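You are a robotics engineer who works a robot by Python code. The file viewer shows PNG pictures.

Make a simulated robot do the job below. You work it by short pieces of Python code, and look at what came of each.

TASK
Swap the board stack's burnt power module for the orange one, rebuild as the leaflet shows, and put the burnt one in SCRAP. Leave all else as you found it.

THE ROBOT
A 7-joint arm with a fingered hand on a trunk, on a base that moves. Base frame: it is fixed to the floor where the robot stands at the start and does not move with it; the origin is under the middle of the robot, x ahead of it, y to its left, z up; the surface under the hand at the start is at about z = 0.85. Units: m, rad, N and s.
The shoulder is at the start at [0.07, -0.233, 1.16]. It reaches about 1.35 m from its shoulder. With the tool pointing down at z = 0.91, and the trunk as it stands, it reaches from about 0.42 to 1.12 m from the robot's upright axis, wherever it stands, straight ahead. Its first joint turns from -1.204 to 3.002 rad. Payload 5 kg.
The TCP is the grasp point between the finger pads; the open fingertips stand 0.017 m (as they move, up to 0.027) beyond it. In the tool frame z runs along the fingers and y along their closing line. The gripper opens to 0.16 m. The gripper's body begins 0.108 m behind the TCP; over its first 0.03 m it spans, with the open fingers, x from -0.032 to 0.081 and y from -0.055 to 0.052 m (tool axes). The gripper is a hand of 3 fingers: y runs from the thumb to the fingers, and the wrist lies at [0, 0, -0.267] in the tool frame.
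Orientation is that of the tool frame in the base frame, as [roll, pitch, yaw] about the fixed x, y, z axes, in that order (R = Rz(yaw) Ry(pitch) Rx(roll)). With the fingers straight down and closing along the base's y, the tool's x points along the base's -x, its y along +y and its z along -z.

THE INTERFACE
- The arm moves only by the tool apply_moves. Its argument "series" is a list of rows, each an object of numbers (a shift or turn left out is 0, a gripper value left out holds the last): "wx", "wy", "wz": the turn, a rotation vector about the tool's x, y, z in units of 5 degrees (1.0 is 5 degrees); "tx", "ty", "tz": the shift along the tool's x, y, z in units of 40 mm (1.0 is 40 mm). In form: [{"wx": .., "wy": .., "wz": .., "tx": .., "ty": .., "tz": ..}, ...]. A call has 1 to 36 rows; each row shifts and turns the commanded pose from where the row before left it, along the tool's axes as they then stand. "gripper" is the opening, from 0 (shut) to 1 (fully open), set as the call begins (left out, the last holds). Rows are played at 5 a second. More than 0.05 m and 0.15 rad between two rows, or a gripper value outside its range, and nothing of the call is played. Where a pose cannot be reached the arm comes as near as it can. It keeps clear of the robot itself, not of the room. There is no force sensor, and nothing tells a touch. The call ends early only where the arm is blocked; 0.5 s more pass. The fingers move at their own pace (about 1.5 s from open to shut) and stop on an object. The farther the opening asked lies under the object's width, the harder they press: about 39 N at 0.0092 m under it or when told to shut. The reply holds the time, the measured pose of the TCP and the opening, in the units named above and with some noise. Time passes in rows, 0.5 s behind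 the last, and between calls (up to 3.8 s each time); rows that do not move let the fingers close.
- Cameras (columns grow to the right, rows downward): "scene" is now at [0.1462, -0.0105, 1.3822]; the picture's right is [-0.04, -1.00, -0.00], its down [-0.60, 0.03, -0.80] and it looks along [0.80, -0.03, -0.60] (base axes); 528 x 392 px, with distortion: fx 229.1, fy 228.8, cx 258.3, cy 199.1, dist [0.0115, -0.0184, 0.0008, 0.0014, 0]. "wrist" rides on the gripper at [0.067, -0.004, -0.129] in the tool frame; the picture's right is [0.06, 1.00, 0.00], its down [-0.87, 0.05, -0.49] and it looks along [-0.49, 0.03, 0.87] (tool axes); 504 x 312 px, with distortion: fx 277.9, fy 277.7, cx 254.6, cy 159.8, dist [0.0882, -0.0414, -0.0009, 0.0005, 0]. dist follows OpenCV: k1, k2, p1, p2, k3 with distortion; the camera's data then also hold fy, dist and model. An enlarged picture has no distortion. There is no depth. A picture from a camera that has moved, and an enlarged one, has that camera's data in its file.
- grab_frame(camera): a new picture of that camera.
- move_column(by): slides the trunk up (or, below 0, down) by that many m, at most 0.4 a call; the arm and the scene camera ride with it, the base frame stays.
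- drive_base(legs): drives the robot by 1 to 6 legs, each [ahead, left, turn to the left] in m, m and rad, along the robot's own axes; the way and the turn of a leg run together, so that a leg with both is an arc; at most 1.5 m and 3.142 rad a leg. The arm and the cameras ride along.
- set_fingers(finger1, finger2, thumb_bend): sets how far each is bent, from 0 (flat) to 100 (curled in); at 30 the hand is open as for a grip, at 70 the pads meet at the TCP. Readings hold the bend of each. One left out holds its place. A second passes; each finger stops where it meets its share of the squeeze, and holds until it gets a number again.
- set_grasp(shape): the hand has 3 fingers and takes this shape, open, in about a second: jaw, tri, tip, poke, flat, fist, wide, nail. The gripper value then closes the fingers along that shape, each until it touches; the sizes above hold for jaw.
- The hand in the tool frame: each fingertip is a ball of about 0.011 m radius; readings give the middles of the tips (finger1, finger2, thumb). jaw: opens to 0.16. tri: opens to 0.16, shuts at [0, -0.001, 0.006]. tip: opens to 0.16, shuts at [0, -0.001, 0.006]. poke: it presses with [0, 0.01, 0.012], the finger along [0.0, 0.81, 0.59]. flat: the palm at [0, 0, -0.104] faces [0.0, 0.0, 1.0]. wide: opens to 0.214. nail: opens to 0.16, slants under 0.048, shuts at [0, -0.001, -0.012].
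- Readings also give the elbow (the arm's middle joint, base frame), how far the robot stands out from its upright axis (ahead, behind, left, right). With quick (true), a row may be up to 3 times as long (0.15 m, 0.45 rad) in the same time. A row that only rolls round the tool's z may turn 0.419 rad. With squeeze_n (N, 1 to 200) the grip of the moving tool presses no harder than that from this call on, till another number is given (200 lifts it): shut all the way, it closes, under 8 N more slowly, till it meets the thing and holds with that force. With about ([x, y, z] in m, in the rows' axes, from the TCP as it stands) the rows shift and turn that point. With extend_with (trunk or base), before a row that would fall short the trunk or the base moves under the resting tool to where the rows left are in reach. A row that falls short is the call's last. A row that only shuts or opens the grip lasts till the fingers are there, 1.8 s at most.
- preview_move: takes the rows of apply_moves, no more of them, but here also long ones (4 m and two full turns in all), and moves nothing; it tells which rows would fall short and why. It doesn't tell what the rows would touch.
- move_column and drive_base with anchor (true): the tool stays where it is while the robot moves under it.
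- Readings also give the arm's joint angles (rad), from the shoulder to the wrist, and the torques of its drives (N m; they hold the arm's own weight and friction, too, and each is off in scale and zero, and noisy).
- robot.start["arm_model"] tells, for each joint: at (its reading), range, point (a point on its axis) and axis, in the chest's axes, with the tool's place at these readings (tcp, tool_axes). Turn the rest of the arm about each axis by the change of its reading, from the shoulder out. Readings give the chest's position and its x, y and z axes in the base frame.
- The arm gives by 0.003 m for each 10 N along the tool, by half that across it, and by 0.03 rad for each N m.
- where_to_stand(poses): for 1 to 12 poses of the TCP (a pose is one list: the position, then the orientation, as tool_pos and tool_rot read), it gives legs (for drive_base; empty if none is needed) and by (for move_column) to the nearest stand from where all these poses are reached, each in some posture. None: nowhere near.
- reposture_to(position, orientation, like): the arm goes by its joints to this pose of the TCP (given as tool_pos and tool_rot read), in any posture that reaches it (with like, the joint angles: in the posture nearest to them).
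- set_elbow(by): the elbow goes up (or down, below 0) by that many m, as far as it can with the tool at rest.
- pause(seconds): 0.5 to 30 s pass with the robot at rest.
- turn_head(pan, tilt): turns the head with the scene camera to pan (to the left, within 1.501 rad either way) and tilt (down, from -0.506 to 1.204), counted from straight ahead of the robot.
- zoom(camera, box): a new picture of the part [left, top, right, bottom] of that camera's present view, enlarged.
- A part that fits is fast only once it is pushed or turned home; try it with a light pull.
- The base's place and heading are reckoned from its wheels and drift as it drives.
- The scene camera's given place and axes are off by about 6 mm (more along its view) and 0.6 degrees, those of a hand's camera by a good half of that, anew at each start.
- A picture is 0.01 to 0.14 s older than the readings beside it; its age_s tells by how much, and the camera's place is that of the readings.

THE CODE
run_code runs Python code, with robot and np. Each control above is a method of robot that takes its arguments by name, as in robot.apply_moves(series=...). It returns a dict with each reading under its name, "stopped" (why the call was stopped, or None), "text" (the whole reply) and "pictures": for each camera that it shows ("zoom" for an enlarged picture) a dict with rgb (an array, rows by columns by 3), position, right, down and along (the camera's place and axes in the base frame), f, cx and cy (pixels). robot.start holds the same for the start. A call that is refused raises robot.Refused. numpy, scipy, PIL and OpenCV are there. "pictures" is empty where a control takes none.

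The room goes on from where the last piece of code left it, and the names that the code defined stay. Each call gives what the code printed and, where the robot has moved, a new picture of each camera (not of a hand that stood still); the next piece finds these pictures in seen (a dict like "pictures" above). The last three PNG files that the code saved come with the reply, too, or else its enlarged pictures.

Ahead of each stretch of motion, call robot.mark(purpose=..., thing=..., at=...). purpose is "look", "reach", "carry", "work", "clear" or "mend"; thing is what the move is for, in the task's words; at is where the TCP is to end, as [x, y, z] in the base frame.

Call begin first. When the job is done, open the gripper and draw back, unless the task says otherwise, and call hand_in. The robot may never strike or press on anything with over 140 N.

Request:
begin()

```text
The code runs in /workdir/runs/start0.
t: 0.0
tool_pos: [0.6443, -0.4769, 1.0611]
tool_rot: [3.14, -0.001, 3.141]
grip_width: 0.16
shape: jaw
bend: [30.0, 30.0, 30.0]
fingertips: [[0.0156, 0.0904, 0.0068], [-0.0153, 0.0899, 0.0066], [-0.0001, -0.0922, 0.0046]]
joint angles: [-0.318, 2.395, 0.29, 1.972, -1.082, 0.635, 0.826]
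joint torques: [23.62, 28.58, 9.99, -10.89, -0.08, -0.08, -0.21]
elbow: [0.2328, -0.6041, 1.5446]
trunk travel left (down, up): [-0.55, 0.39]
robot x, y, heading: [0.0012, -0.0037, -0.001]
stands out: [0.708, 0.28, 0.28, 0.715]
chest position: [0.0041, -0.0057, 1.1585]
chest axes: [[1.0, 0.0, -0.0031], [0.0, 1.0, 0.0049], [0.0031, -0.0049, 1.0]]
head pan, tilt: [-0.042, 0.635]
at 0 s; pictures: scene, wrist
```

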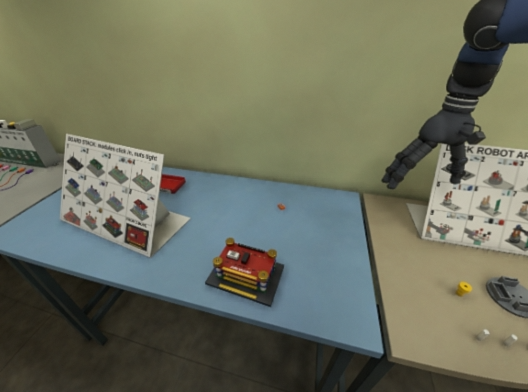

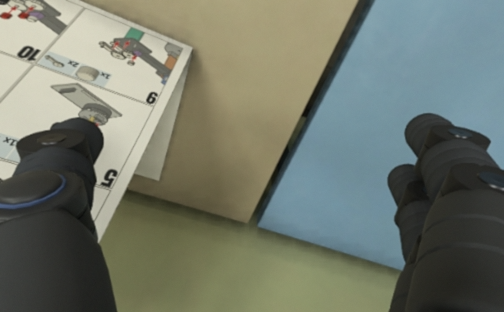

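```python
from PIL import Image
import json
def sv(p,name,scale=1):
    im=Image.fromarray(p['rgb'])
    if scale!=1: im=im.resize((int(im.width*scale),int(im.height*scale)),Image.LANCZOS)
    im.save(name)
print(robot.start.keys())
print(robot.start['arm_model'])
r=robot.zoom(camera='scene',box=[50,125,180,265]); p=r['pictures']['zoom']; print(p['rgb'].shape,{k:v for k,v in p.items() if k!='rgb'}); sv(p,'leaf.png')
r=robot.zoom(camera='scene',box=[200,230,290,310]); p=r['pictures']['zoom']; sv(p,'stack.png')
r=robot.zoom(camera='scene',box=[150,160,300,240]); p=r['pictures']['zoom']; sv(p,'tray.png')
```

```text
dict_keys(['stopped', 'text', 't', 'tool_pos', 'tool_rot', 'grip_width', 'shape', 'bend', 'fingertips', 'joint angles', 'joint torques', 'elbow', 'trunk travel left (down, up)', 'robot x, y, heading', 'stands out', 'chest position', 'chest axes', 'head pan, tilt', 'pictures', 'arm_model'])
{'at': [-0.3173, 2.39407, 0.28938, 1.97292, -1.08193, 0.6346, 0.82589], 'range': [[-1.15192, 2.96706], [-0.40143, 2.56563], [-2.56563, 2.56563], [0.03491, 2.51327], [-1.46608, 1.46608], [-2.00713, 2.00713], [-3.00197, 3.00197]], 'point': [[0.0664, -0.1396, 0.0014], [0.0664, -0.2275, 0.0019], [0.1046, -0.3415, 0.1199], [0.2303, -0.5996, 0.3911], [0.5941, -0.4262, 0.2534], [0.6355, -0.4647, 0.1781], [0.6358, -0.4652, 0.1231]], 'axis': [[0.0, -1.0, 0.0049], [-0.951, 0.0015, 0.3091], [0.2267, -0.6765, 0.7007], [-0.07, 0.7063, 0.7045], [0.5888, -0.5408, 0.6007], [0.678, 0.7351, -0.0029], [0.0053, -0.0088, -0.9999]], 'slides': [False, False, False, False, False, False, False], 'tcp': [0.6369, -0.4671, -0.0886], 'tool_axes': [[-1.0, 0.0, -0.0053], [0.0001, 1.0, -0.0088], [0.0053, -0.0088, -0.9999]]}
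(393, 528, 3) {'position': array([ 0.1462, -0.0105,  1.3822]), 'right': array([-0.0411, -0.9991, -0.0047]), 'down': array([-0.5954,  0.0283, -0.8029]), 'along': array([ 0.8023, -0.0301, -0.5961]), 'f': 636.3, 'cx': 665.0, 'cy': 208.4, 'age_s': 0.032}
at 0 s; pictures: leaf.png, stack.png, tray.png
```

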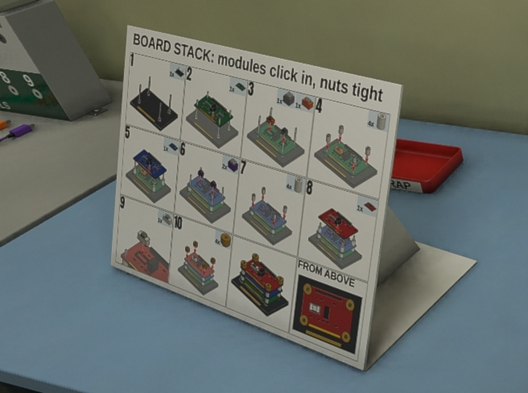

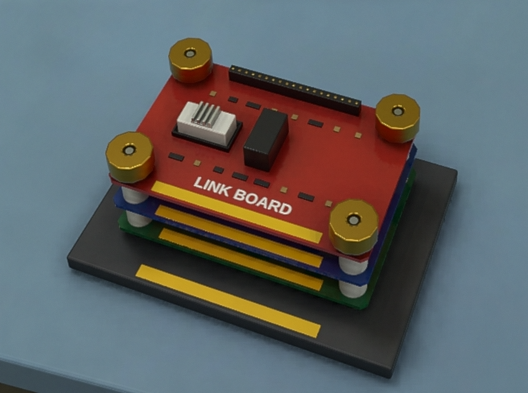

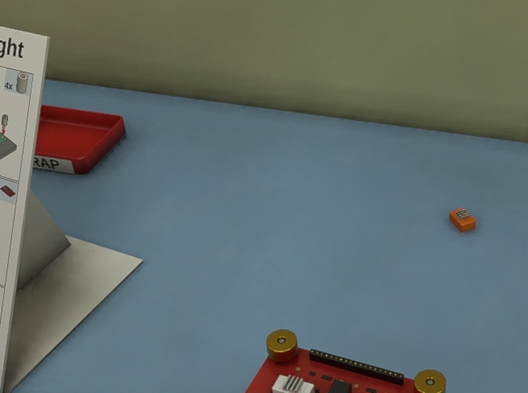

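```python
def zm(box,name,cam='scene',scale=2):
    r=robot.zoom(camera=cam,box=box); p=r['pictures']['zoom']; sv(p,name,scale); return p
zm([60,140,118,184],'a.png')
zm([105,148,163,192],'b.png')
zm([58,170,116,214],'c.png')
```

```text
at 0 s; pictures: a.png, b.png, c.png
```

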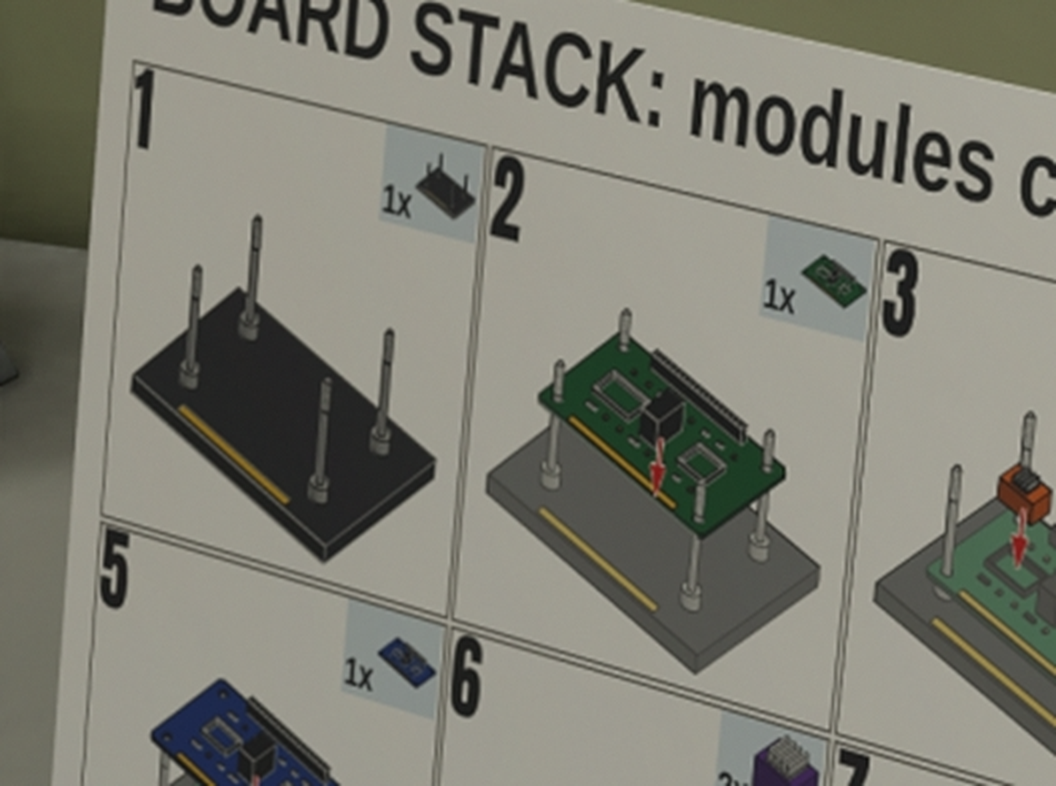

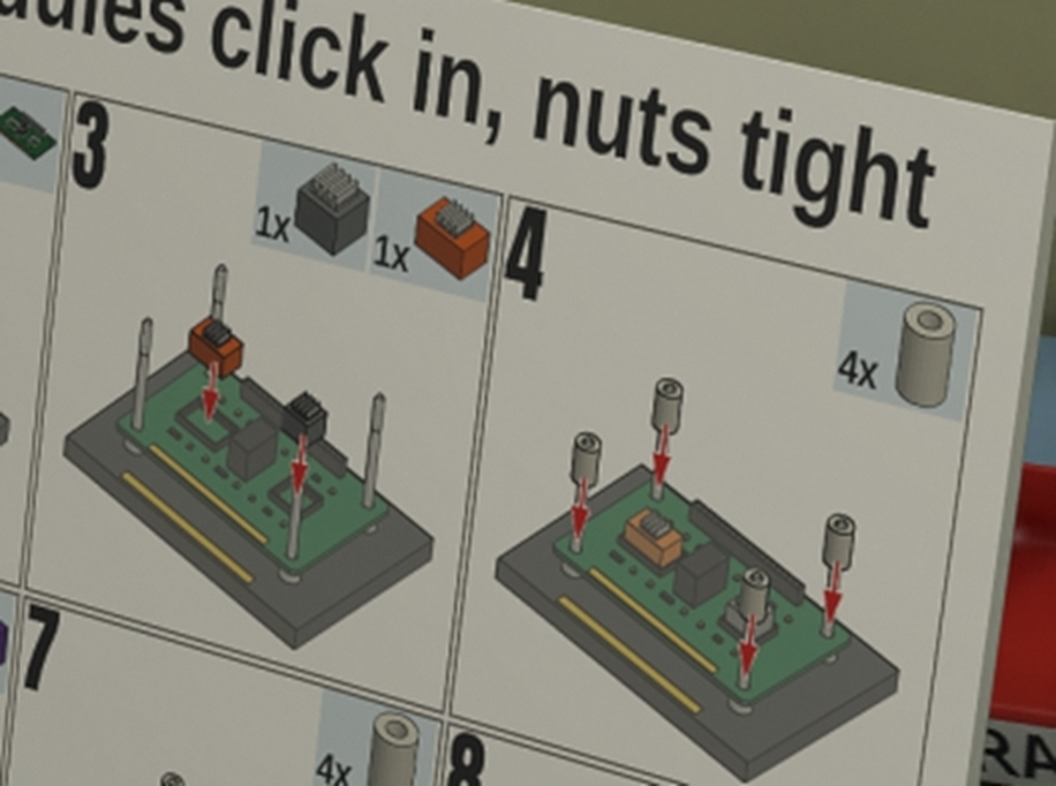

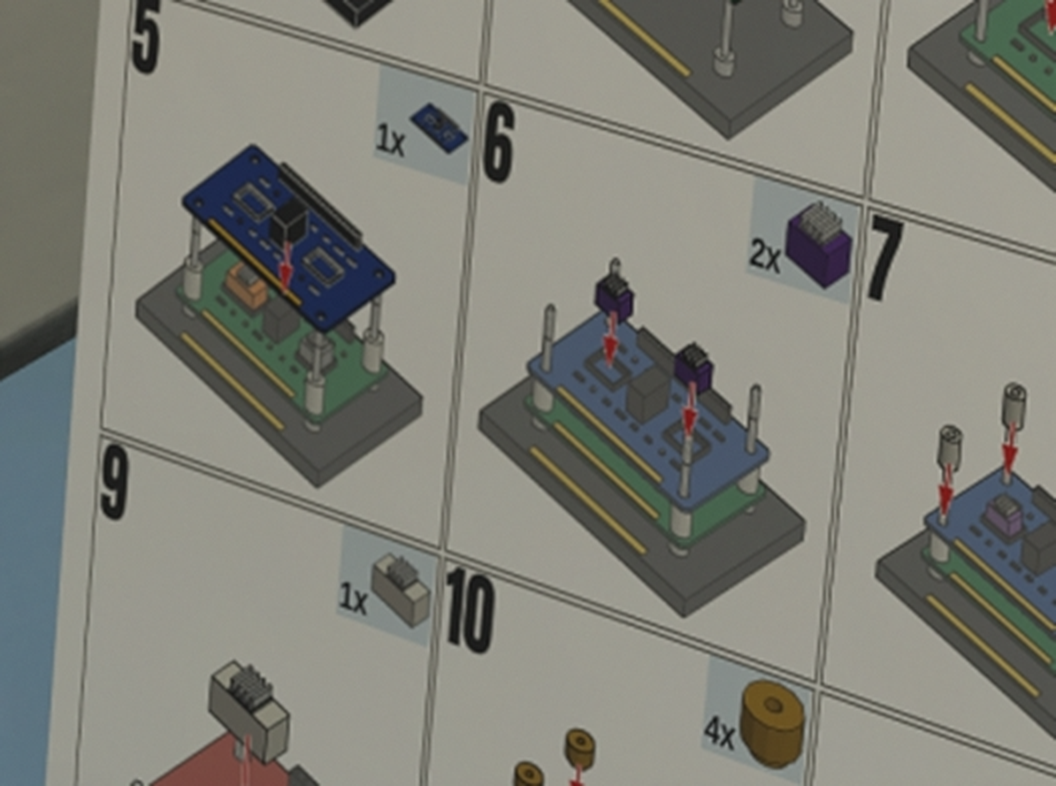

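```python
zm([100,180,158,224],'a.png')
zm([56,196,114,240],'b.png')
zm([100,208,158,256],'c.png')
```

```text
at 0 s; pictures: a.png, b.png, c.png
```

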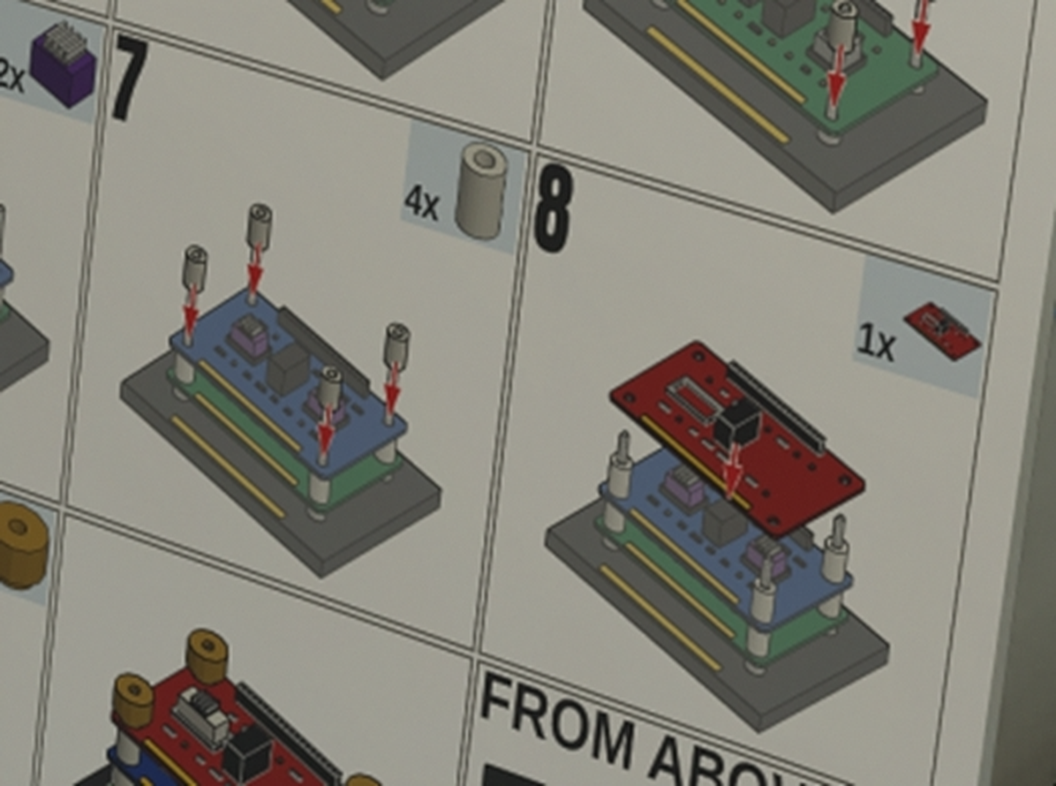

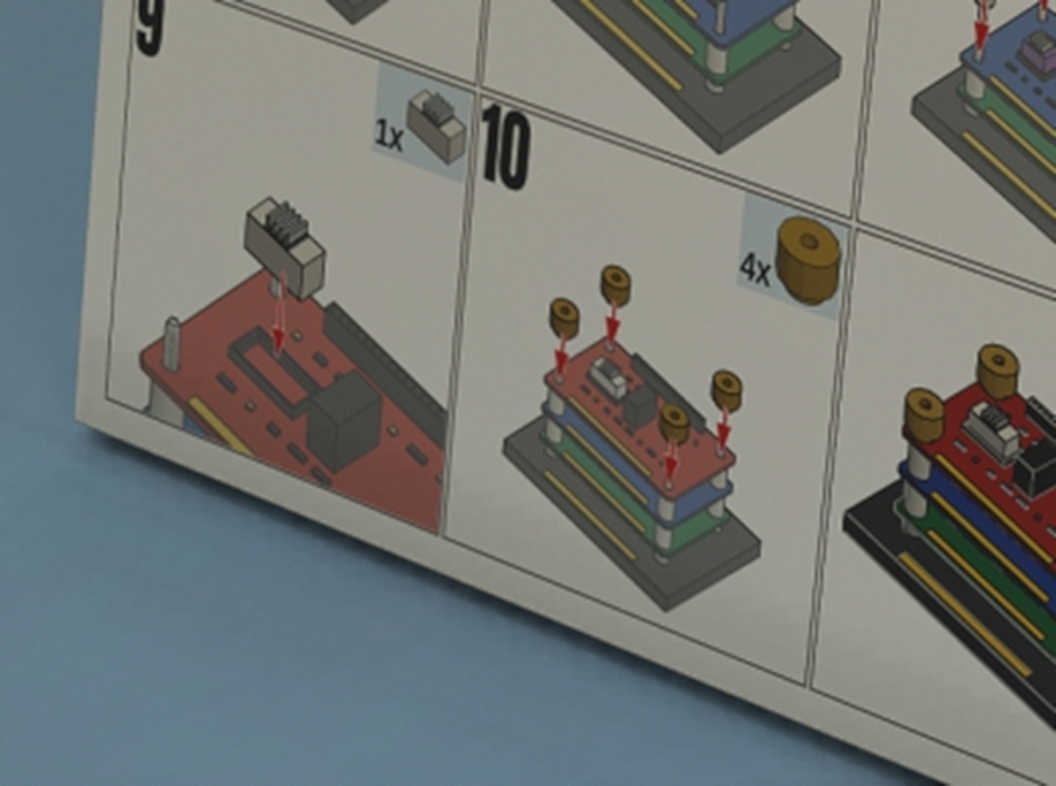

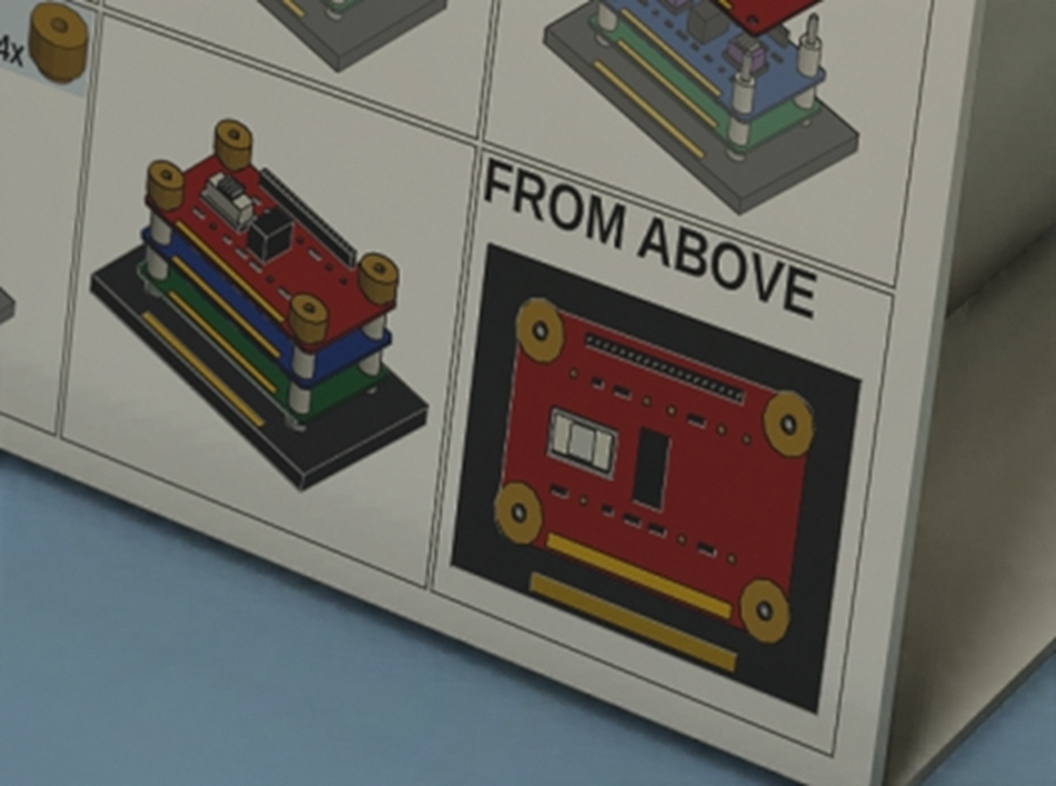

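```python
S0=zm([200,232,290,310],'a.png')
S1=zm([266,195,298,219],'b.png')
S2=zm([140,165,200,210],'c.png')
for p in (S0,S1,S2): print({k:v for k,v in p.items() if k!='rgb'})
```

```text
{'position': array([ 0.1462, -0.0105,  1.3822]), 'right': array([-0.0411, -0.9991, -0.0047]), 'down': array([-0.5954,  0.0283, -0.8029]), 'along': array([ 0.8023, -0.0301, -0.5961]), 'f': 1156.4, 'cx': 331.0, 'cy': -166.4, 'age_s': 0.032}
{'position': array([ 0.1462, -0.0105,  1.3822]), 'right': array([-0.0411, -0.9991, -0.0047]), 'down': array([-0.5954,  0.0283, -0.8029]), 'along': array([ 0.8023, -0.0301, -0.5961]), 'f': 3215.0, 'cx': -68.4, 'cy': 85.5, 'age_s': 0.032}
{'position': array([ 0.1462, -0.0105,  1.3822]), 'right': array([-0.0411, -0.9991, -0.0047]), 'down': array([-0.5954,  0.0283, -0.8029]), 'along': array([ 0.8023, -0.0301, -0.5961]), 'f': 1993.0, 'cx': 1032.7, 'cy': 297.7, 'age_s': 0.032}
at 0 s; pictures: a.png, b.png, c.png
```

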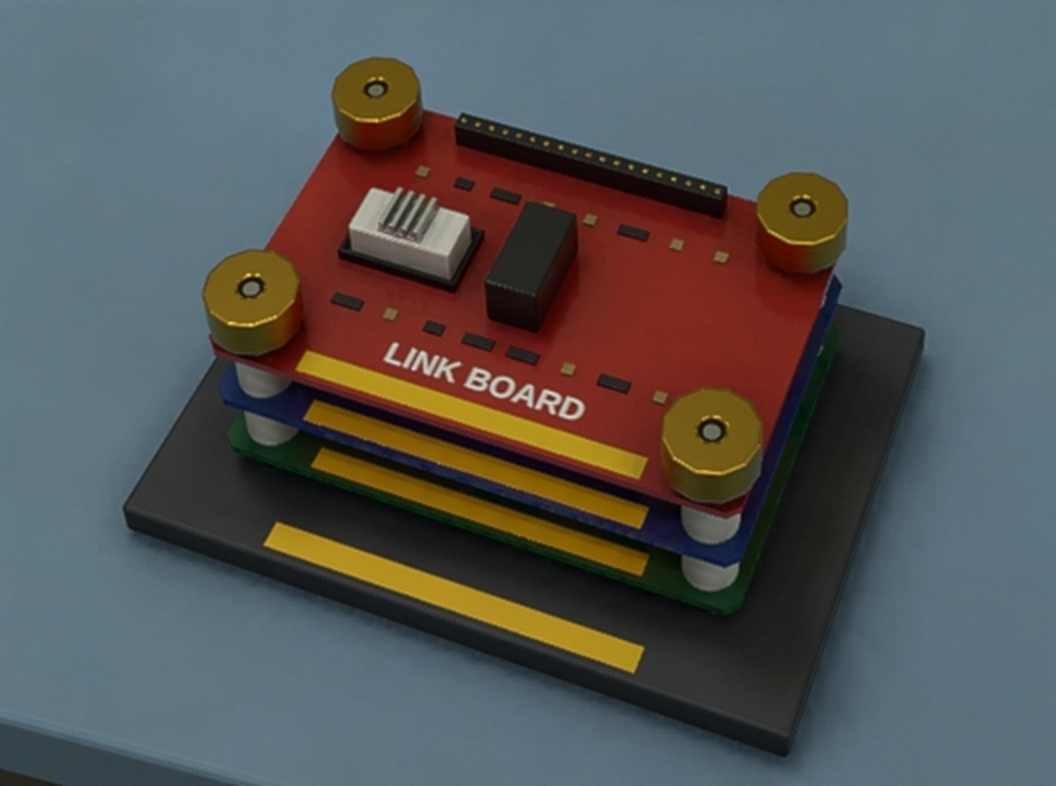

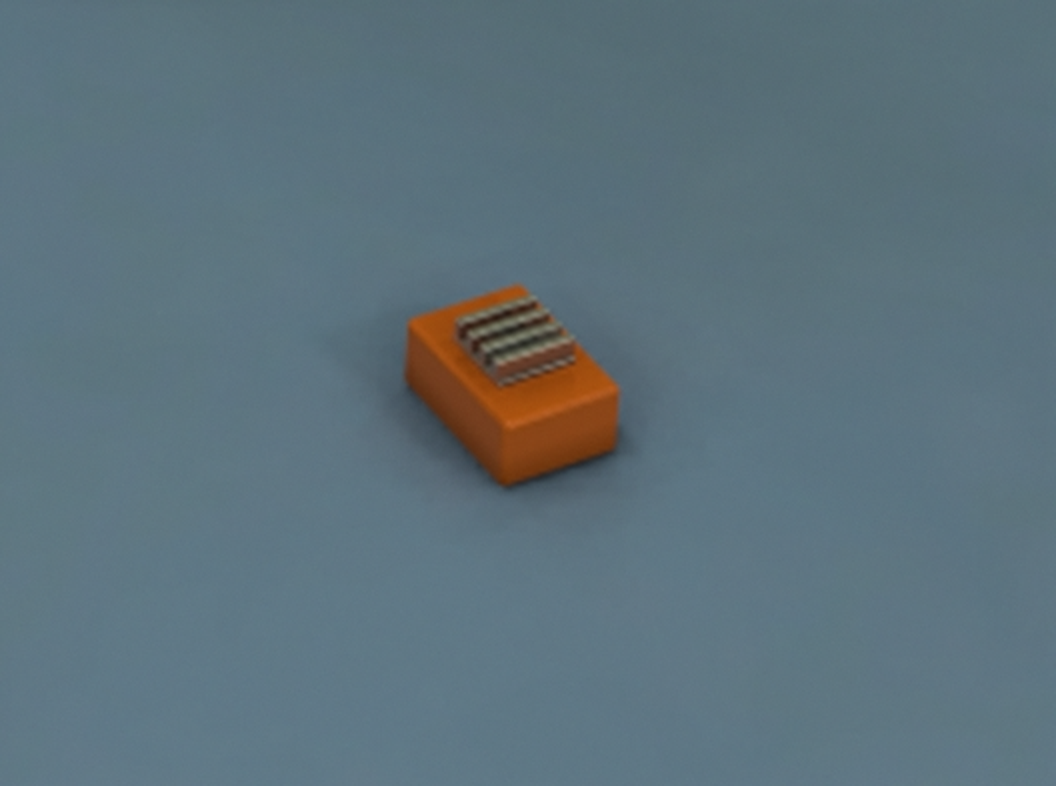

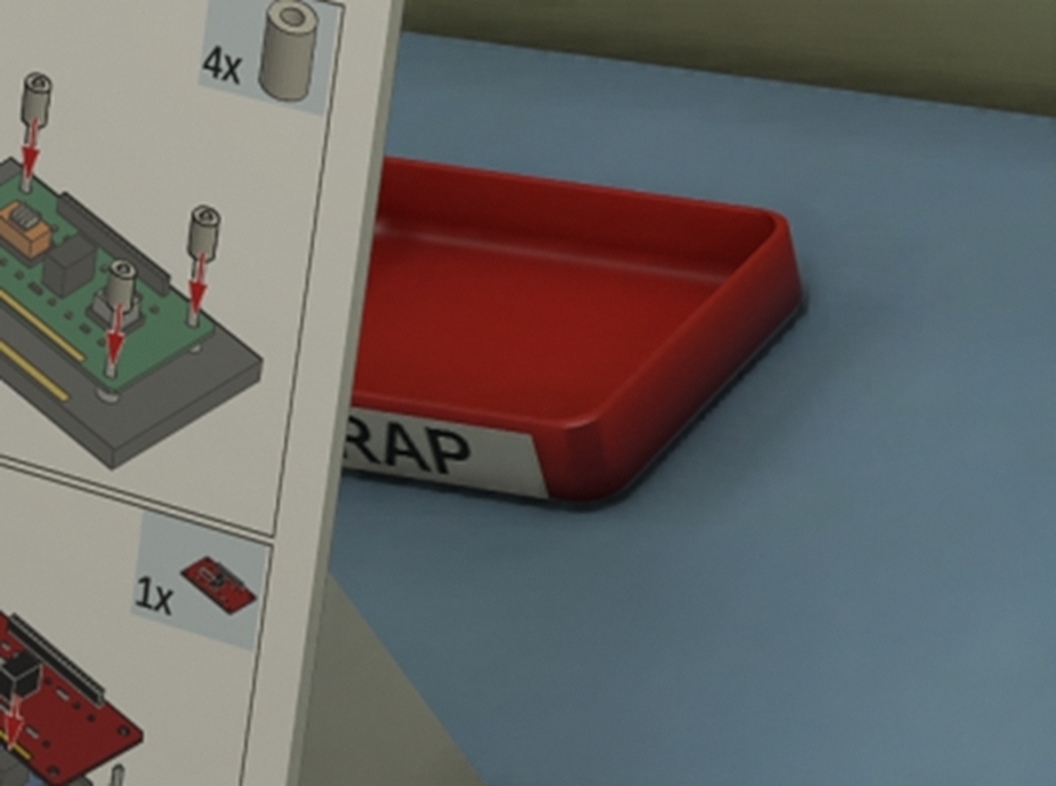

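```python
np.set_printoptions(precision=4,suppress=True,linewidth=150)
def ray(p,u,v,s=1):
    u=(u+0.5)/s-0.5; v=(v+0.5)/s-0.5
    d=p['along']+p['right']*(u-p['cx'])/p['f']+p['down']*(v-p['cy'])/p['f']
    return np.array(p['position']),d/np.linalg.norm(d)
def hit(p,u,v,z,s=1):
    o,d=ray(p,u,v,s); return o+d*(z-o[2])/d[2]
def proj(p,X,s=1):
    d=np.array(X)-p['position']; w=d@p['along']
    u=p['cx']+p['f']*(d@p['right'])/w; v=p['cy']+p['f']*(d@p['down'])/w
    return np.array([(u+0.5)*s-0.5,(v+0.5)*s-0.5])
for n,(u,v) in dict(blb=(127,528),brb=(788,755)).items(): print(n,hit(S0,u,v,0.85,2))
for z in (0.86,0.862):
  for n,(u,v) in dict(bl=(124,508),br=(789,738),tr=(925,328)).items(): print(n,hit(S0,u,v,z,2))
for z in (0.92,0.93,0.94):
  P=[hit(S0,u,v,z,2) for (u,v) in [(251,287),(711,429),(802,207),(376,89)]]
  print(z,np.array(P),[np.linalg.norm(P[i]-P[(i+1)%4]) for i in range(4)])
print('orange',[hit(S1,u,v,0.85,2) for u,v in [(405,385),(507,487),(617,448)]])
print('tray',[hit(S2,u,v,0.85,2) for u,v in [(600,505),(805,305),(345,475)]])
sc=robot.start['pictures']['scene']
print({k:v for k,v in sc.items() if k!='rgb'})
for n,(u,v) in dict(frontR=(383,353),backR=(360,193),frontL=(0,249),backL=(163,167),leafFR=(149,256),leafBR=(190,218),leafFL=(60,220)).items(): print(n,hit(sc,u,v,0.85))
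```

```text
blb [0.4978 0.1156 0.85  ]
brb [ 0.4305 -0.0493  0.85  ]
bl [0.4969 0.1148 0.86  ]
br [ 0.4292 -0.0492  0.86  ]
tr [ 0.5431 -0.0961  0.86  ]
bl [0.4956 0.1143 0.862 ]
br [ 0.4281 -0.049   0.862 ]
tr [ 0.5415 -0.0958  0.862 ]
0.92 [[ 0.5171  0.0781  0.92  ]
 [ 0.4714 -0.0329  0.92  ]
 [ 0.5361 -0.0599  0.92  ]
 [ 0.5817  0.0511  0.92  ]] [np.float64(0.1200056336527487), np.float64(0.07007028711536326), np.float64(0.1199959705162773), np.float64(0.07002472882092944)]
0.93 [[ 0.5091  0.0761  0.93  ]
 [ 0.4644 -0.0324  0.93  ]
 [ 0.5276 -0.0588  0.93  ]
 [ 0.5723  0.0497  0.93  ]] [np.float64(0.11740923309773466), np.float64(0.06855427051831958), np.float64(0.11739977902955552), np.float64(0.06850969790745186)]
0.94 [[ 0.501   0.0742  0.94  ]
 [ 0.4573 -0.0319  0.94  ]
 [ 0.5192 -0.0578  0.94  ]
 [ 0.5629  0.0484  0.94  ]] [np.float64(0.11481283254272066), np.float64(0.06703825392127571), np.float64(0.11480358754283394), np.float64(0.06699466699397448)]
orange [array([ 0.8116, -0.1072,  0.85  ]), array([ 0.7897, -0.1182,  0.85  ]), array([ 0.797 , -0.1335,  0.85  ])]
tray [array([0.9139, 0.3006, 0.85  ]), array([0.9988, 0.2714, 0.85  ]), array([0.9291, 0.3635, 0.85  ])]
{'position': array([ 0.1462, -0.0105,  1.3822]), 'right': array([-0.0411, -0.9991, -0.0047]), 'down': array([-0.5954,  0.0283, -0.8029]), 'along': array([ 0.8023, -0.0301, -0.5961]), 'f': 229.1, 'cx': 258.3, 'cy': 199.1, 'fy': 228.8, 'dist': array([ 0.0115, -0.0184,  0.0008,  0.0014,  0.    ]), 'model': 'radial', 'age_s': 0.032}
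frontR [ 0.3239 -0.27    0.85  ]
backR [ 0.8842 -0.4482  0.85  ]
frontL [0.6459 0.7558 0.85  ]
backL [1.1438 0.4111 0.85  ]
leafFR [0.5984 0.2938 0.85  ]
leafBR [0.7625 0.207  0.85  ]
leafFL [0.773  0.6593 0.85  ]
at 0 s; pictures: none, as the robot has not moved
```

```python
A0=zm([208,236,252,269],'a.png')
A1=zm([242,244,286,277],'b.png')
A2=zm([242,264,286,297],'c.png')
A3=robot.zoom(camera='scene',box=[204,252,248,285])['pictures']['zoom']
```

```text
at 0 s; pictures: a.png, b.png, c.png
```

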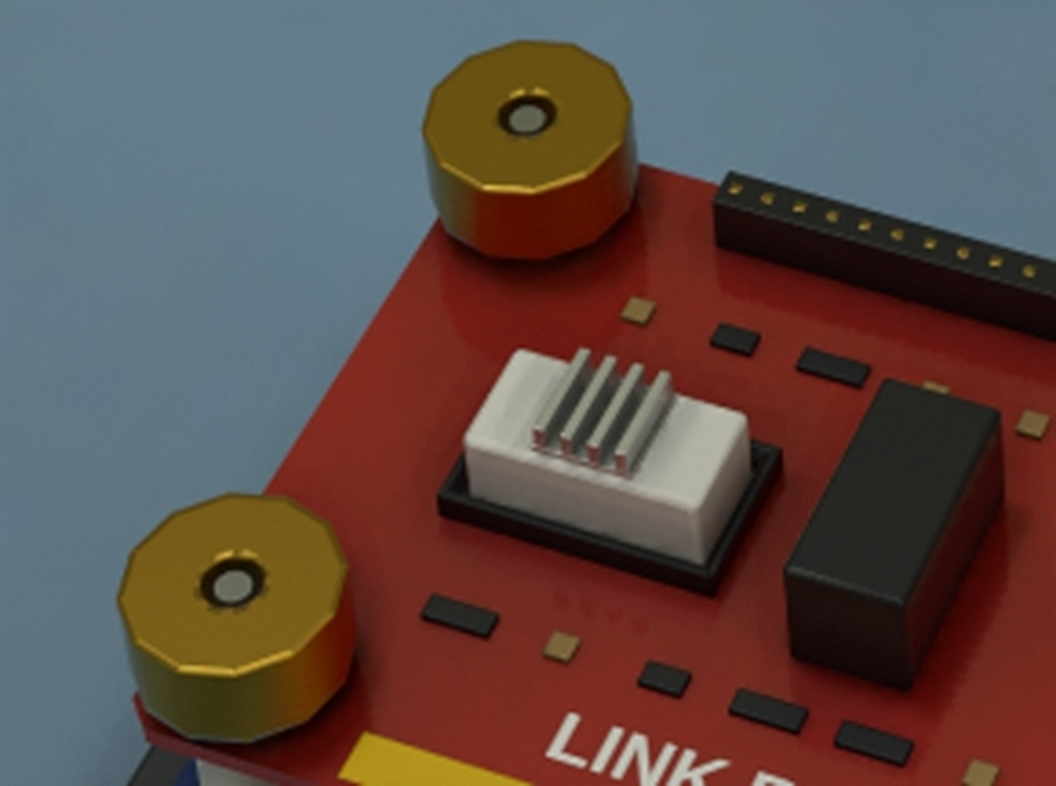

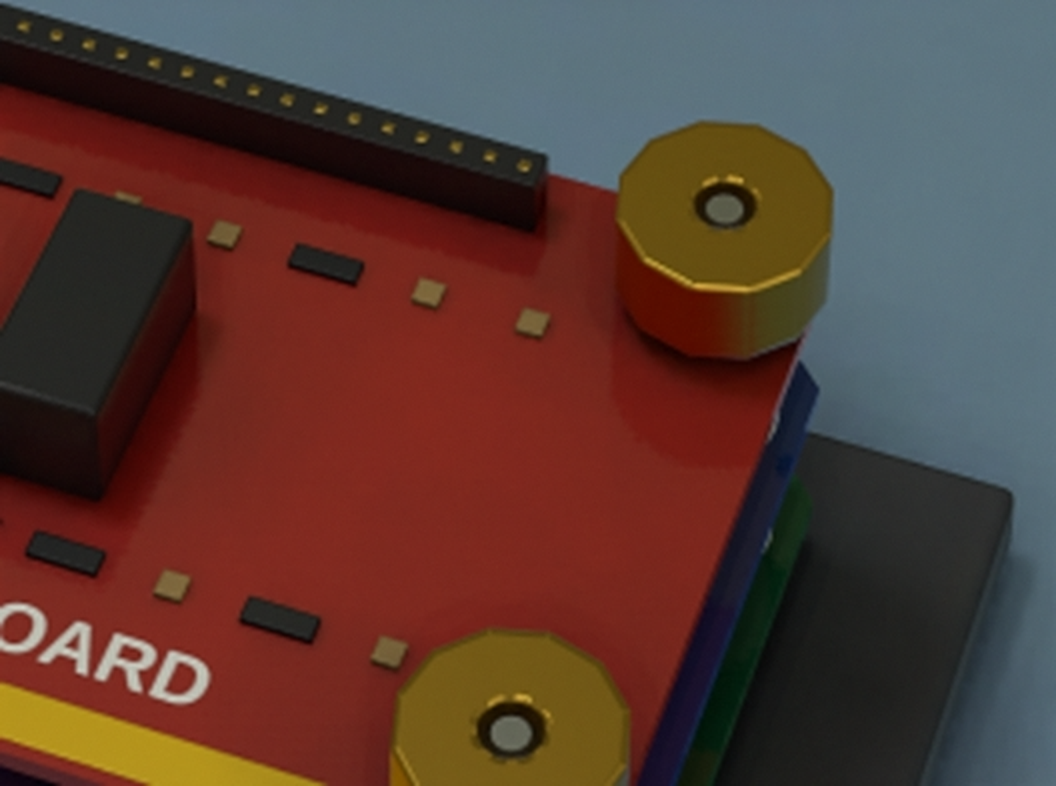

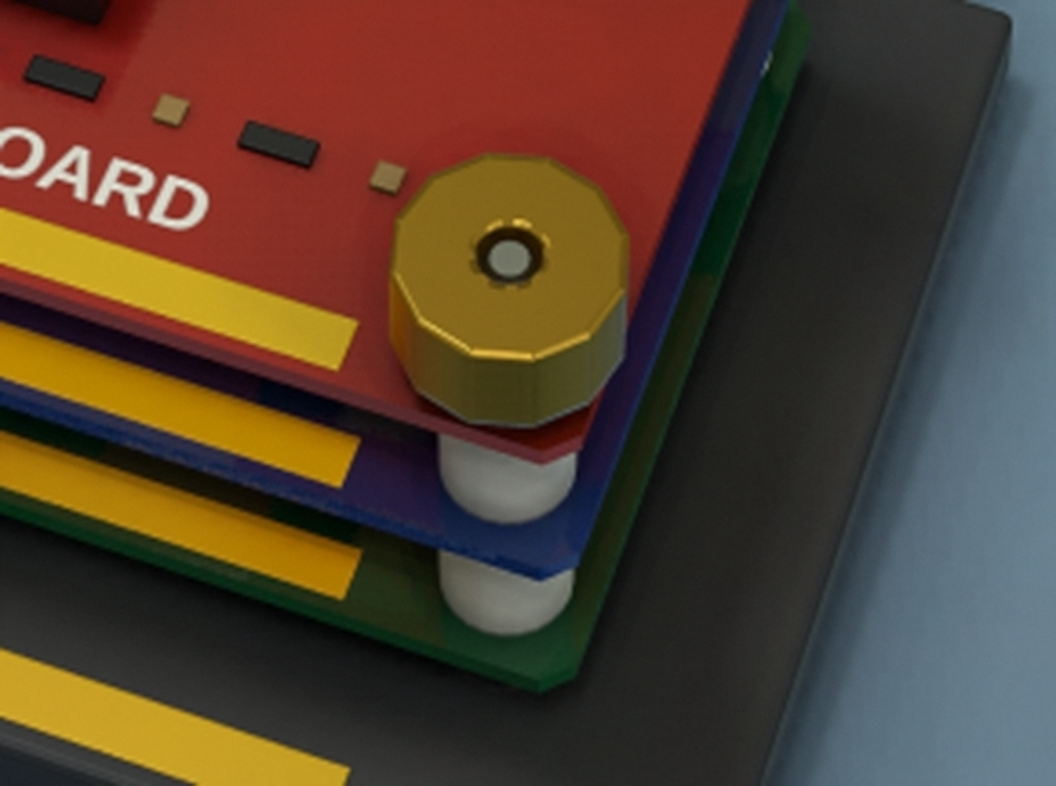

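```python
zt=0.92
PT=np.array([hit(A0,232,586,zt,2),hit(A2,510,259,zt,2),hit(A1,724,208,zt,2),hit(A0,527,118,zt,2)]) # FL,FR,BR,BL
print(PT,[np.linalg.norm(PT[i]-PT[(i+1)%4]) for i in range(4)])
C=PT.mean(0); U=(PT[1]-PT[0]+PT[2]-PT[3]); U/=np.linalg.norm(U); V=np.cross([0,0,1],U)
print(C,U,V,np.degrees(np.arctan2(V[1],V[0])))
def loc(X): d=np.array(X)-C; return np.array([d@U,d@V,X[2]])*1000
def hv(p,u,v,XY,s=2):
    o,d=ray(p,u,v,s); t=((np.array(XY)[:2]-o[:2])@d[:2])/(d[:2]@d[:2]); return o+d*t
# nut top
print('nut rim',[loc(hit(A2,u,v,0.9205,2)) for u,v in [(390,272),(628,238),(474,357),(532,358),(488,153)]])
X=hit(A2,474,357,0.9205,2); print('nut bottom',loc(hv(A2,474,424,X)))
zr=0.9065
for nm,p,uv in [('stripe red',A2,(338,371))]:
    X=hit(p,*uv,zr,2); print(nm,loc(X)); print(' blue',loc(hv(A2,343,488,X)),' green',loc(hv(A2,346,600,X)))
X=hit(A2,540,451,zr,2); print('corner',loc(X),loc(hv(A2,540,463,X)),loc(hv(A2,540,568,X)),loc(hv(A2,540,580,X)),loc(hv(A2,540,680,X)),loc(hv(A2,540,692,X)))
print('block bottom',[loc(hit(A0,u,v,zr,2)) for u,v in [(791,654),(908,688),(1004,503)]])
X=hit(A0,908,688,zr,2); h=hv(A0,904,602,X); print('block top',loc(h),[loc(hit(A0,u,v,h[2],2)) for u,v in [(785,570),(904,602),(1000,411),(886,379)]])
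X=hit(A1,534,231,zr,2); h=hv(A1,535,177,X); print('header',loc(X),loc(h),loc(hit(A1,548,155,h[2],2)),loc(hit(A0,716,246,zr,2)))
X=hit(A0,714,594,zr,2); h=hv(A0,713,574,X); print('socket',loc(X),loc(h),[loc(hit(A0,u,v,h[2],2)) for u,v in [(437,496),(783,450)]])
for z in (0.918,0.920): print('white',[loc(hit(A0,u,v,z,2)) for u,v in [(464,440),(695,508),(748,412),(517,348)]])
print('spacer',loc(hit(A2,440,468,0.884,2)),loc(hit(A2,577,462,0.884,2)))
print('post',loc(hit(A2,490,259,0.92,2)),loc(hit(A2,530,259,0.92,2)),'hole',loc(hit(A2,476,257,0.92,2)),loc(hit(A2,544,257,0.92,2)))
for z in (0.845,0.85,0.855): print('plate',[loc(hit(S0,u,v,z,2)) for u,v in [(124,508),(789,738),(925,328)]])
```

```text
[[ 0.5166  0.078   0.92  ]
 [ 0.4705 -0.033   0.92  ]
 [ 0.5354 -0.06    0.92  ]
 [ 0.5813  0.051   0.92  ]] [np.float64(0.12021349822415792), np.float64(0.07026645488413512), np.float64(0.12010933272810165), np.float64(0.07016880649619289)]
[0.526 0.009 0.92 ] [-0.3823 -0.924   0.    ] [ 0.924  -0.3823  0.    ] -22.477642967865965
nut rim [array([ 49.588 , -40.8662, 920.5   ]), array([ 70.2758, -29.2407, 920.5   ]), array([ 60.4798, -47.0194, 920.5   ]), array([ 65.7754, -45.2155, 920.5   ]), array([ 54.0473, -24.6035, 920.5   ])]
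nut bottom [ 60.5211 -47.0051 909.5044]
stripe red [ 45.2127 -44.1254 906.5   ]
 blue [ 45.4824 -44.0193 886.5093]  green [ 45.5798 -43.9812 866.5393]
corner [ 66.9325 -45.7308 906.5   ] [ 66.9539 -45.7239 904.489 ] [ 67.1452 -45.6622 886.5011] [ 67.1676 -45.655  884.3995] [ 67.3581 -45.5938 866.5042] [ 67.3814 -45.5864 864.3099]
block bottom [array([ -6.5115, -13.7485, 906.5   ]), array([  6.8681, -13.5507, 906.5   ]), array([  7.326 ,  12.6142, 906.5   ])]
block top [  6.964  -13.5052 920.6603] [array([ -6.3428, -13.9469, 920.6603]), array([  6.964 , -13.5052, 920.6603]), array([  6.9521,  13.3945, 920.6603]), array([ -6.3228,  13.2876, 920.6603])]
header [ 38.2853  35.9171 906.5   ] [ 38.2999  35.9219 915.4802] [ 38.6379  39.3564 915.4802] [-37.4423  35.6227 906.5   ]
socket [-17.442   -9.3623 906.5   ] [-17.3664  -9.3215 909.8211] [array([-49.8962,  -9.9705, 909.8211]), array([-17.0589,   8.6312, 909.8211])]
white [array([-46.8711,  -7.9359, 918.    ]), array([-19.6189,  -7.8219, 918.    ]), array([-19.6016,   6.0209, 918.    ]), array([-47.1007,   5.5753, 918.    ])]
white [array([-45.9659,  -9.3815, 920.    ]), array([-18.8312,  -9.268 , 920.    ]), array([-18.8139,   4.5151, 920.    ]), array([-46.1946,   4.0715, 920.    ])]
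spacer [ 53.4046 -36.9828 884.    ] [ 66.3457 -31.5546 884.    ]
post [ 58.1871 -35.8027 920.    ] [ 61.8793 -34.4637 920.    ] hole [ 56.8189 -36.0563 920.    ] [ 63.0977 -33.7793 920.    ]
plate [array([-93.8603, -59.3585, 845.    ]), array([ 88.6581, -59.2577, 845.    ]), array([ 88.5137,  67.4742, 845.    ])]
plate [array([-91.4676, -62.0027, 850.    ]), array([ 89.352 , -61.9028, 850.    ]), array([ 89.2089,  63.6495, 850.    ])]
plate [array([-89.0749, -64.647 , 855.    ]), array([ 90.0459, -64.548 , 855.    ]), array([ 89.9042,  59.8247, 855.    ])]
at 0 s; pictures: none, as the robot has not moved
```

```python
H0=zm([375,100,495,195],'a.png')
H1=zm([380,100,504,240],'b.png','wrist')
H2=zm([0,100,130,230],'c.png','wrist')
```

```text
at 0 s; pictures: a.png, b.png, c.png
```

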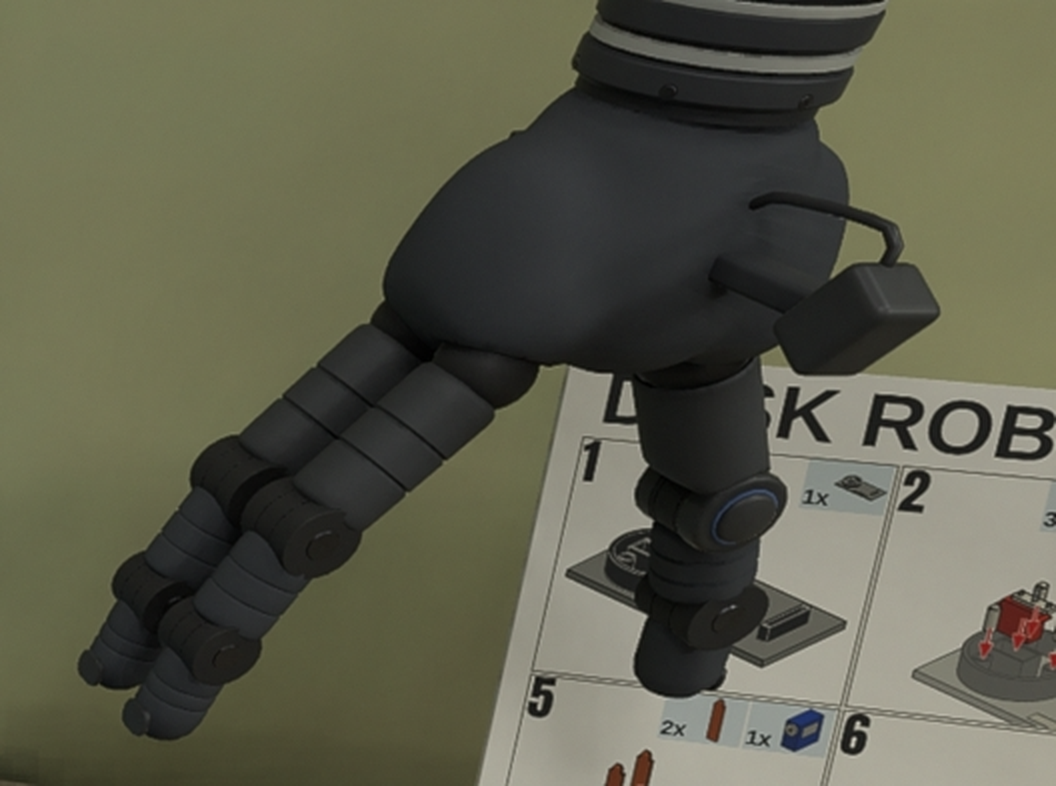

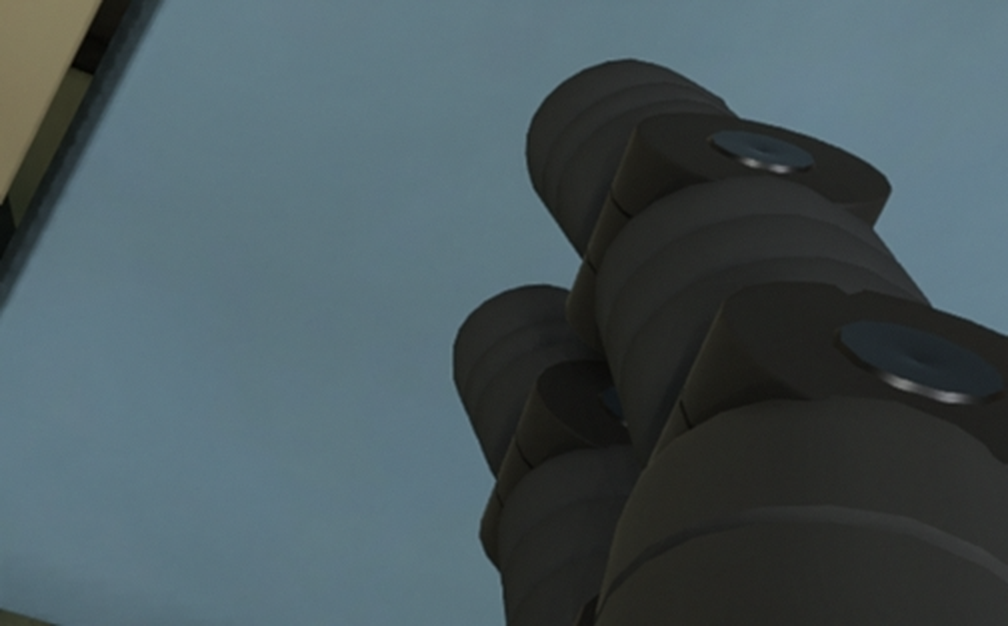

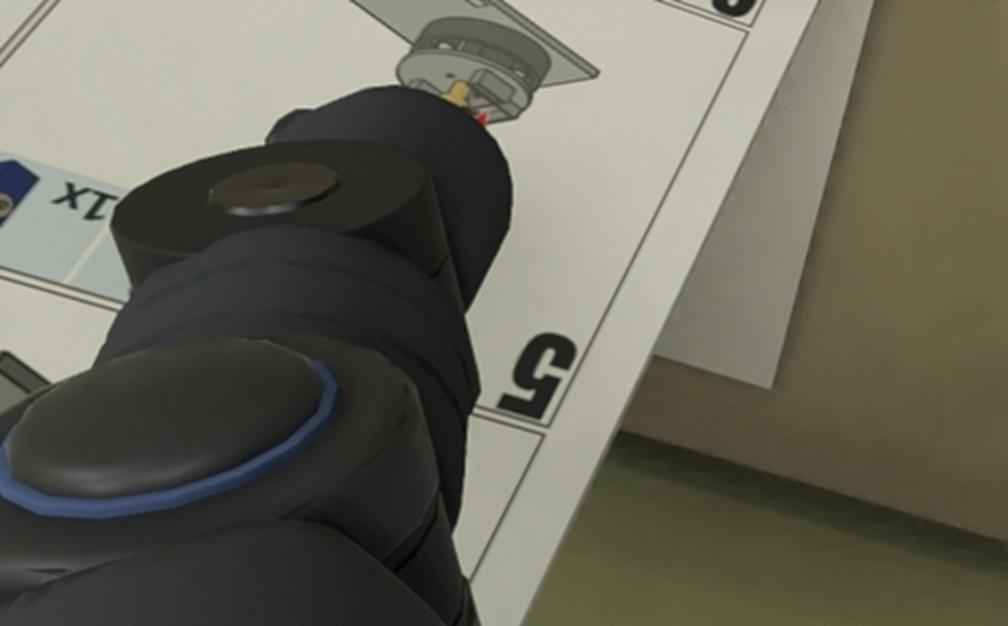

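```python
from scipy.spatial.transform import Rotation as Ro, Slerp
r=robot.grab_frame(camera='wrist'); print(r.keys()); print(r['text'])
for i in range(4):
    r=robot.grab_frame(camera='wrist'); p=r['pictures']['wrist']; print({k:v for k,v in p.items() if k!='rgb'}, r.get('tool_pos'))
print({k:v for k,v in H1.items() if k!='rgb'},H1['rgb'].shape)
def Rdown(yaw):  # yaw: heading of the tool's x axis in the base frame
    return Ro.from_euler('xyz',[np.pi,0,yaw]).as_matrix()
cmd=dict(p=np.array(robot.start['tool_pos'],float),R=Ro.from_euler('xyz',robot.start['tool_rot']).as_matrix())
def row(p0,R0,p1,R1):
    t=R0.T@(p1-p0)/0.04; w=Ro.from_matrix(R0.T@R1).as_rotvec()/np.radians(5)
    return dict(tx=float(t[0]),ty=float(t[1]),tz=float(t[2]),wx=float(w[0]),wy=float(w[1]),wz=float(w[2]))
def prev(poses):
    p,R=cmd['p'],cmd['R']; rows=[]
    for q,Q in poses:
        rows.append(row(p,R,np.array(q),Q)); p,R=np.array(q),Q
    return robot.preview_move(series=rows)
r=prev([([0.47,-0.033,1.0],Rdown(np.pi)),([0.47,-0.033,0.92],Rdown(np.pi))]); print(r)
r=prev([([0.8,0.1,1.1],Rdown(np.pi)),([0.97,0.33,1.0],Rdown(np.pi)),([0.97,0.33,0.88],Rdown(np.pi))]); print(r)
```

```text
dict_keys(['stopped', 'text', 'taken', 'pictures'])
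taken
{'position': array([ 0.5764, -0.4809,  1.1897]), 'right': array([-0.0619,  0.9981, -0.0007]), 'down': array([0.8691, 0.0542, 0.4916]), 'along': array([ 0.4908,  0.0298, -0.8708]), 'f': 277.9, 'cx': 254.6, 'cy': 159.8, 'fy': 277.7, 'dist': array([ 0.0882, -0.0414, -0.0009,  0.0005,  0.    ]), 'model': 'radial', 'age_s': 0.036} None
{'position': array([ 0.5764, -0.4809,  1.1897]), 'right': array([-0.0619,  0.9981, -0.0007]), 'down': array([0.8691, 0.0542, 0.4916]), 'along': array([ 0.4908,  0.0298, -0.8708]), 'f': 277.9, 'cx': 254.6, 'cy': 159.8, 'fy': 277.7, 'dist': array([ 0.0882, -0.0414, -0.0009,  0.0005,  0.    ]), 'model': 'radial', 'age_s': 0.036} None
{'position': array([ 0.5764, -0.4809,  1.1897]), 'right': array([-0.0619,  0.9981, -0.0007]), 'down': array([0.8691, 0.0542, 0.4916]), 'along': array([ 0.4908,  0.0298, -0.8708]), 'f': 277.9, 'cx': 254.6, 'cy': 159.8, 'fy': 277.7, 'dist': array([ 0.0882, -0.0414, -0.0009,  0.0005,  0.    ]), 'model': 'radial', 'age_s': 0.036} None
{'position': array([ 0.5764, -0.4809,  1.1897]), 'right': array([-0.0619,  0.9981, -0.0007]), 'down': array([0.8691, 0.0542, 0.4916]), 'along': array([ 0.4908,  0.0298, -0.8708]), 'f': 277.9, 'cx': 254.6, 'cy': 159.8, 'fy': 277.7, 'dist': array([ 0.0882, -0.0414, -0.0009,  0.0005,  0.    ]), 'model': 'radial', 'age_s': 0.036} None
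{'position': array([ 0.5764, -0.4809,  1.1897]), 'right': array([-0.0619,  0.9981, -0.0007]), 'down': array([0.8691, 0.0542, 0.4916]), 'along': array([ 0.4908,  0.0298, -0.8708]), 'f': 632.9, 'cx': -70.8, 'cy': 133.4, 'age_s': 0.036} (313, 504, 3)
{'stopped': None, 'text': 'would fall short: row 1, 2 (row 1: joint 2, 5 at its end (1 is at the shoulder); short by 0.048 m and 0.0 rad; another posture of the arm reaches the last pose; with extend_with the robot looks for a place from which the rows are in reach)\nfingertips at the last pose, as now bent (base frame): [[0.453, 0.057, 0.914], [0.483, 0.057, 0.914], [0.468, -0.125, 0.916]]', 'would fall short': 'row 1, 2 (row 1: joint 2, 5 at its end (1 is at the shoulder); short by 0.048 m and 0.0 rad; another posture of the arm reaches the last pose; with extend_with the robot looks for a place from which the rows are in reach)', 'fingertips at the last pose, as now bent (base frame)': [[0.453, 0.057, 0.914], [0.483, 0.057, 0.914], [0.468, -0.125, 0.916]], 'pictures': {}}
{'stopped': None, 'text': 'would fall short: row 1, 2, 3 (row 1: joint 2, 5 at its end (1 is at the shoulder); short by 0.274 m and 0.0 rad; no clear posture reaches the last pose from here; it does with the base 0.1 m ahead and 0.0 to the left; it does with the tool turned by [0.192, -0.192, 0.0] rad about the base axes; with extend_with the robot looks for a place from which the rows are in reach)\nfingertips at the last pose, as now bent (base frame): [[0.953, 0.42, 0.874], [0.983, 0.42, 0.874], [0.968, 0.238, 0.876]]', 'would fall short': 'row 1, 2, 3 (row 1: joint 2, 5 at its end (1 is at the shoulder); short by 0.274 m and 0.0 rad; no clear posture reaches the last pose from here; it does with the base 0.1 m ahead and 0.0 to the left; it does with the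 tool turned by [0.192, -0.192, 0.0] rad about the base axes; with extend_with the robot looks for a place from which the rows are in reach)', 'fingertips at the last pose, as now bent (base frame)': [[0.953, 0.42, 0.874], [0.983, 0.42, 0.874], [0.968, 0.238, 0.876]], 'pictures': {}}
at 0 s; pictures: scene, wrist
```

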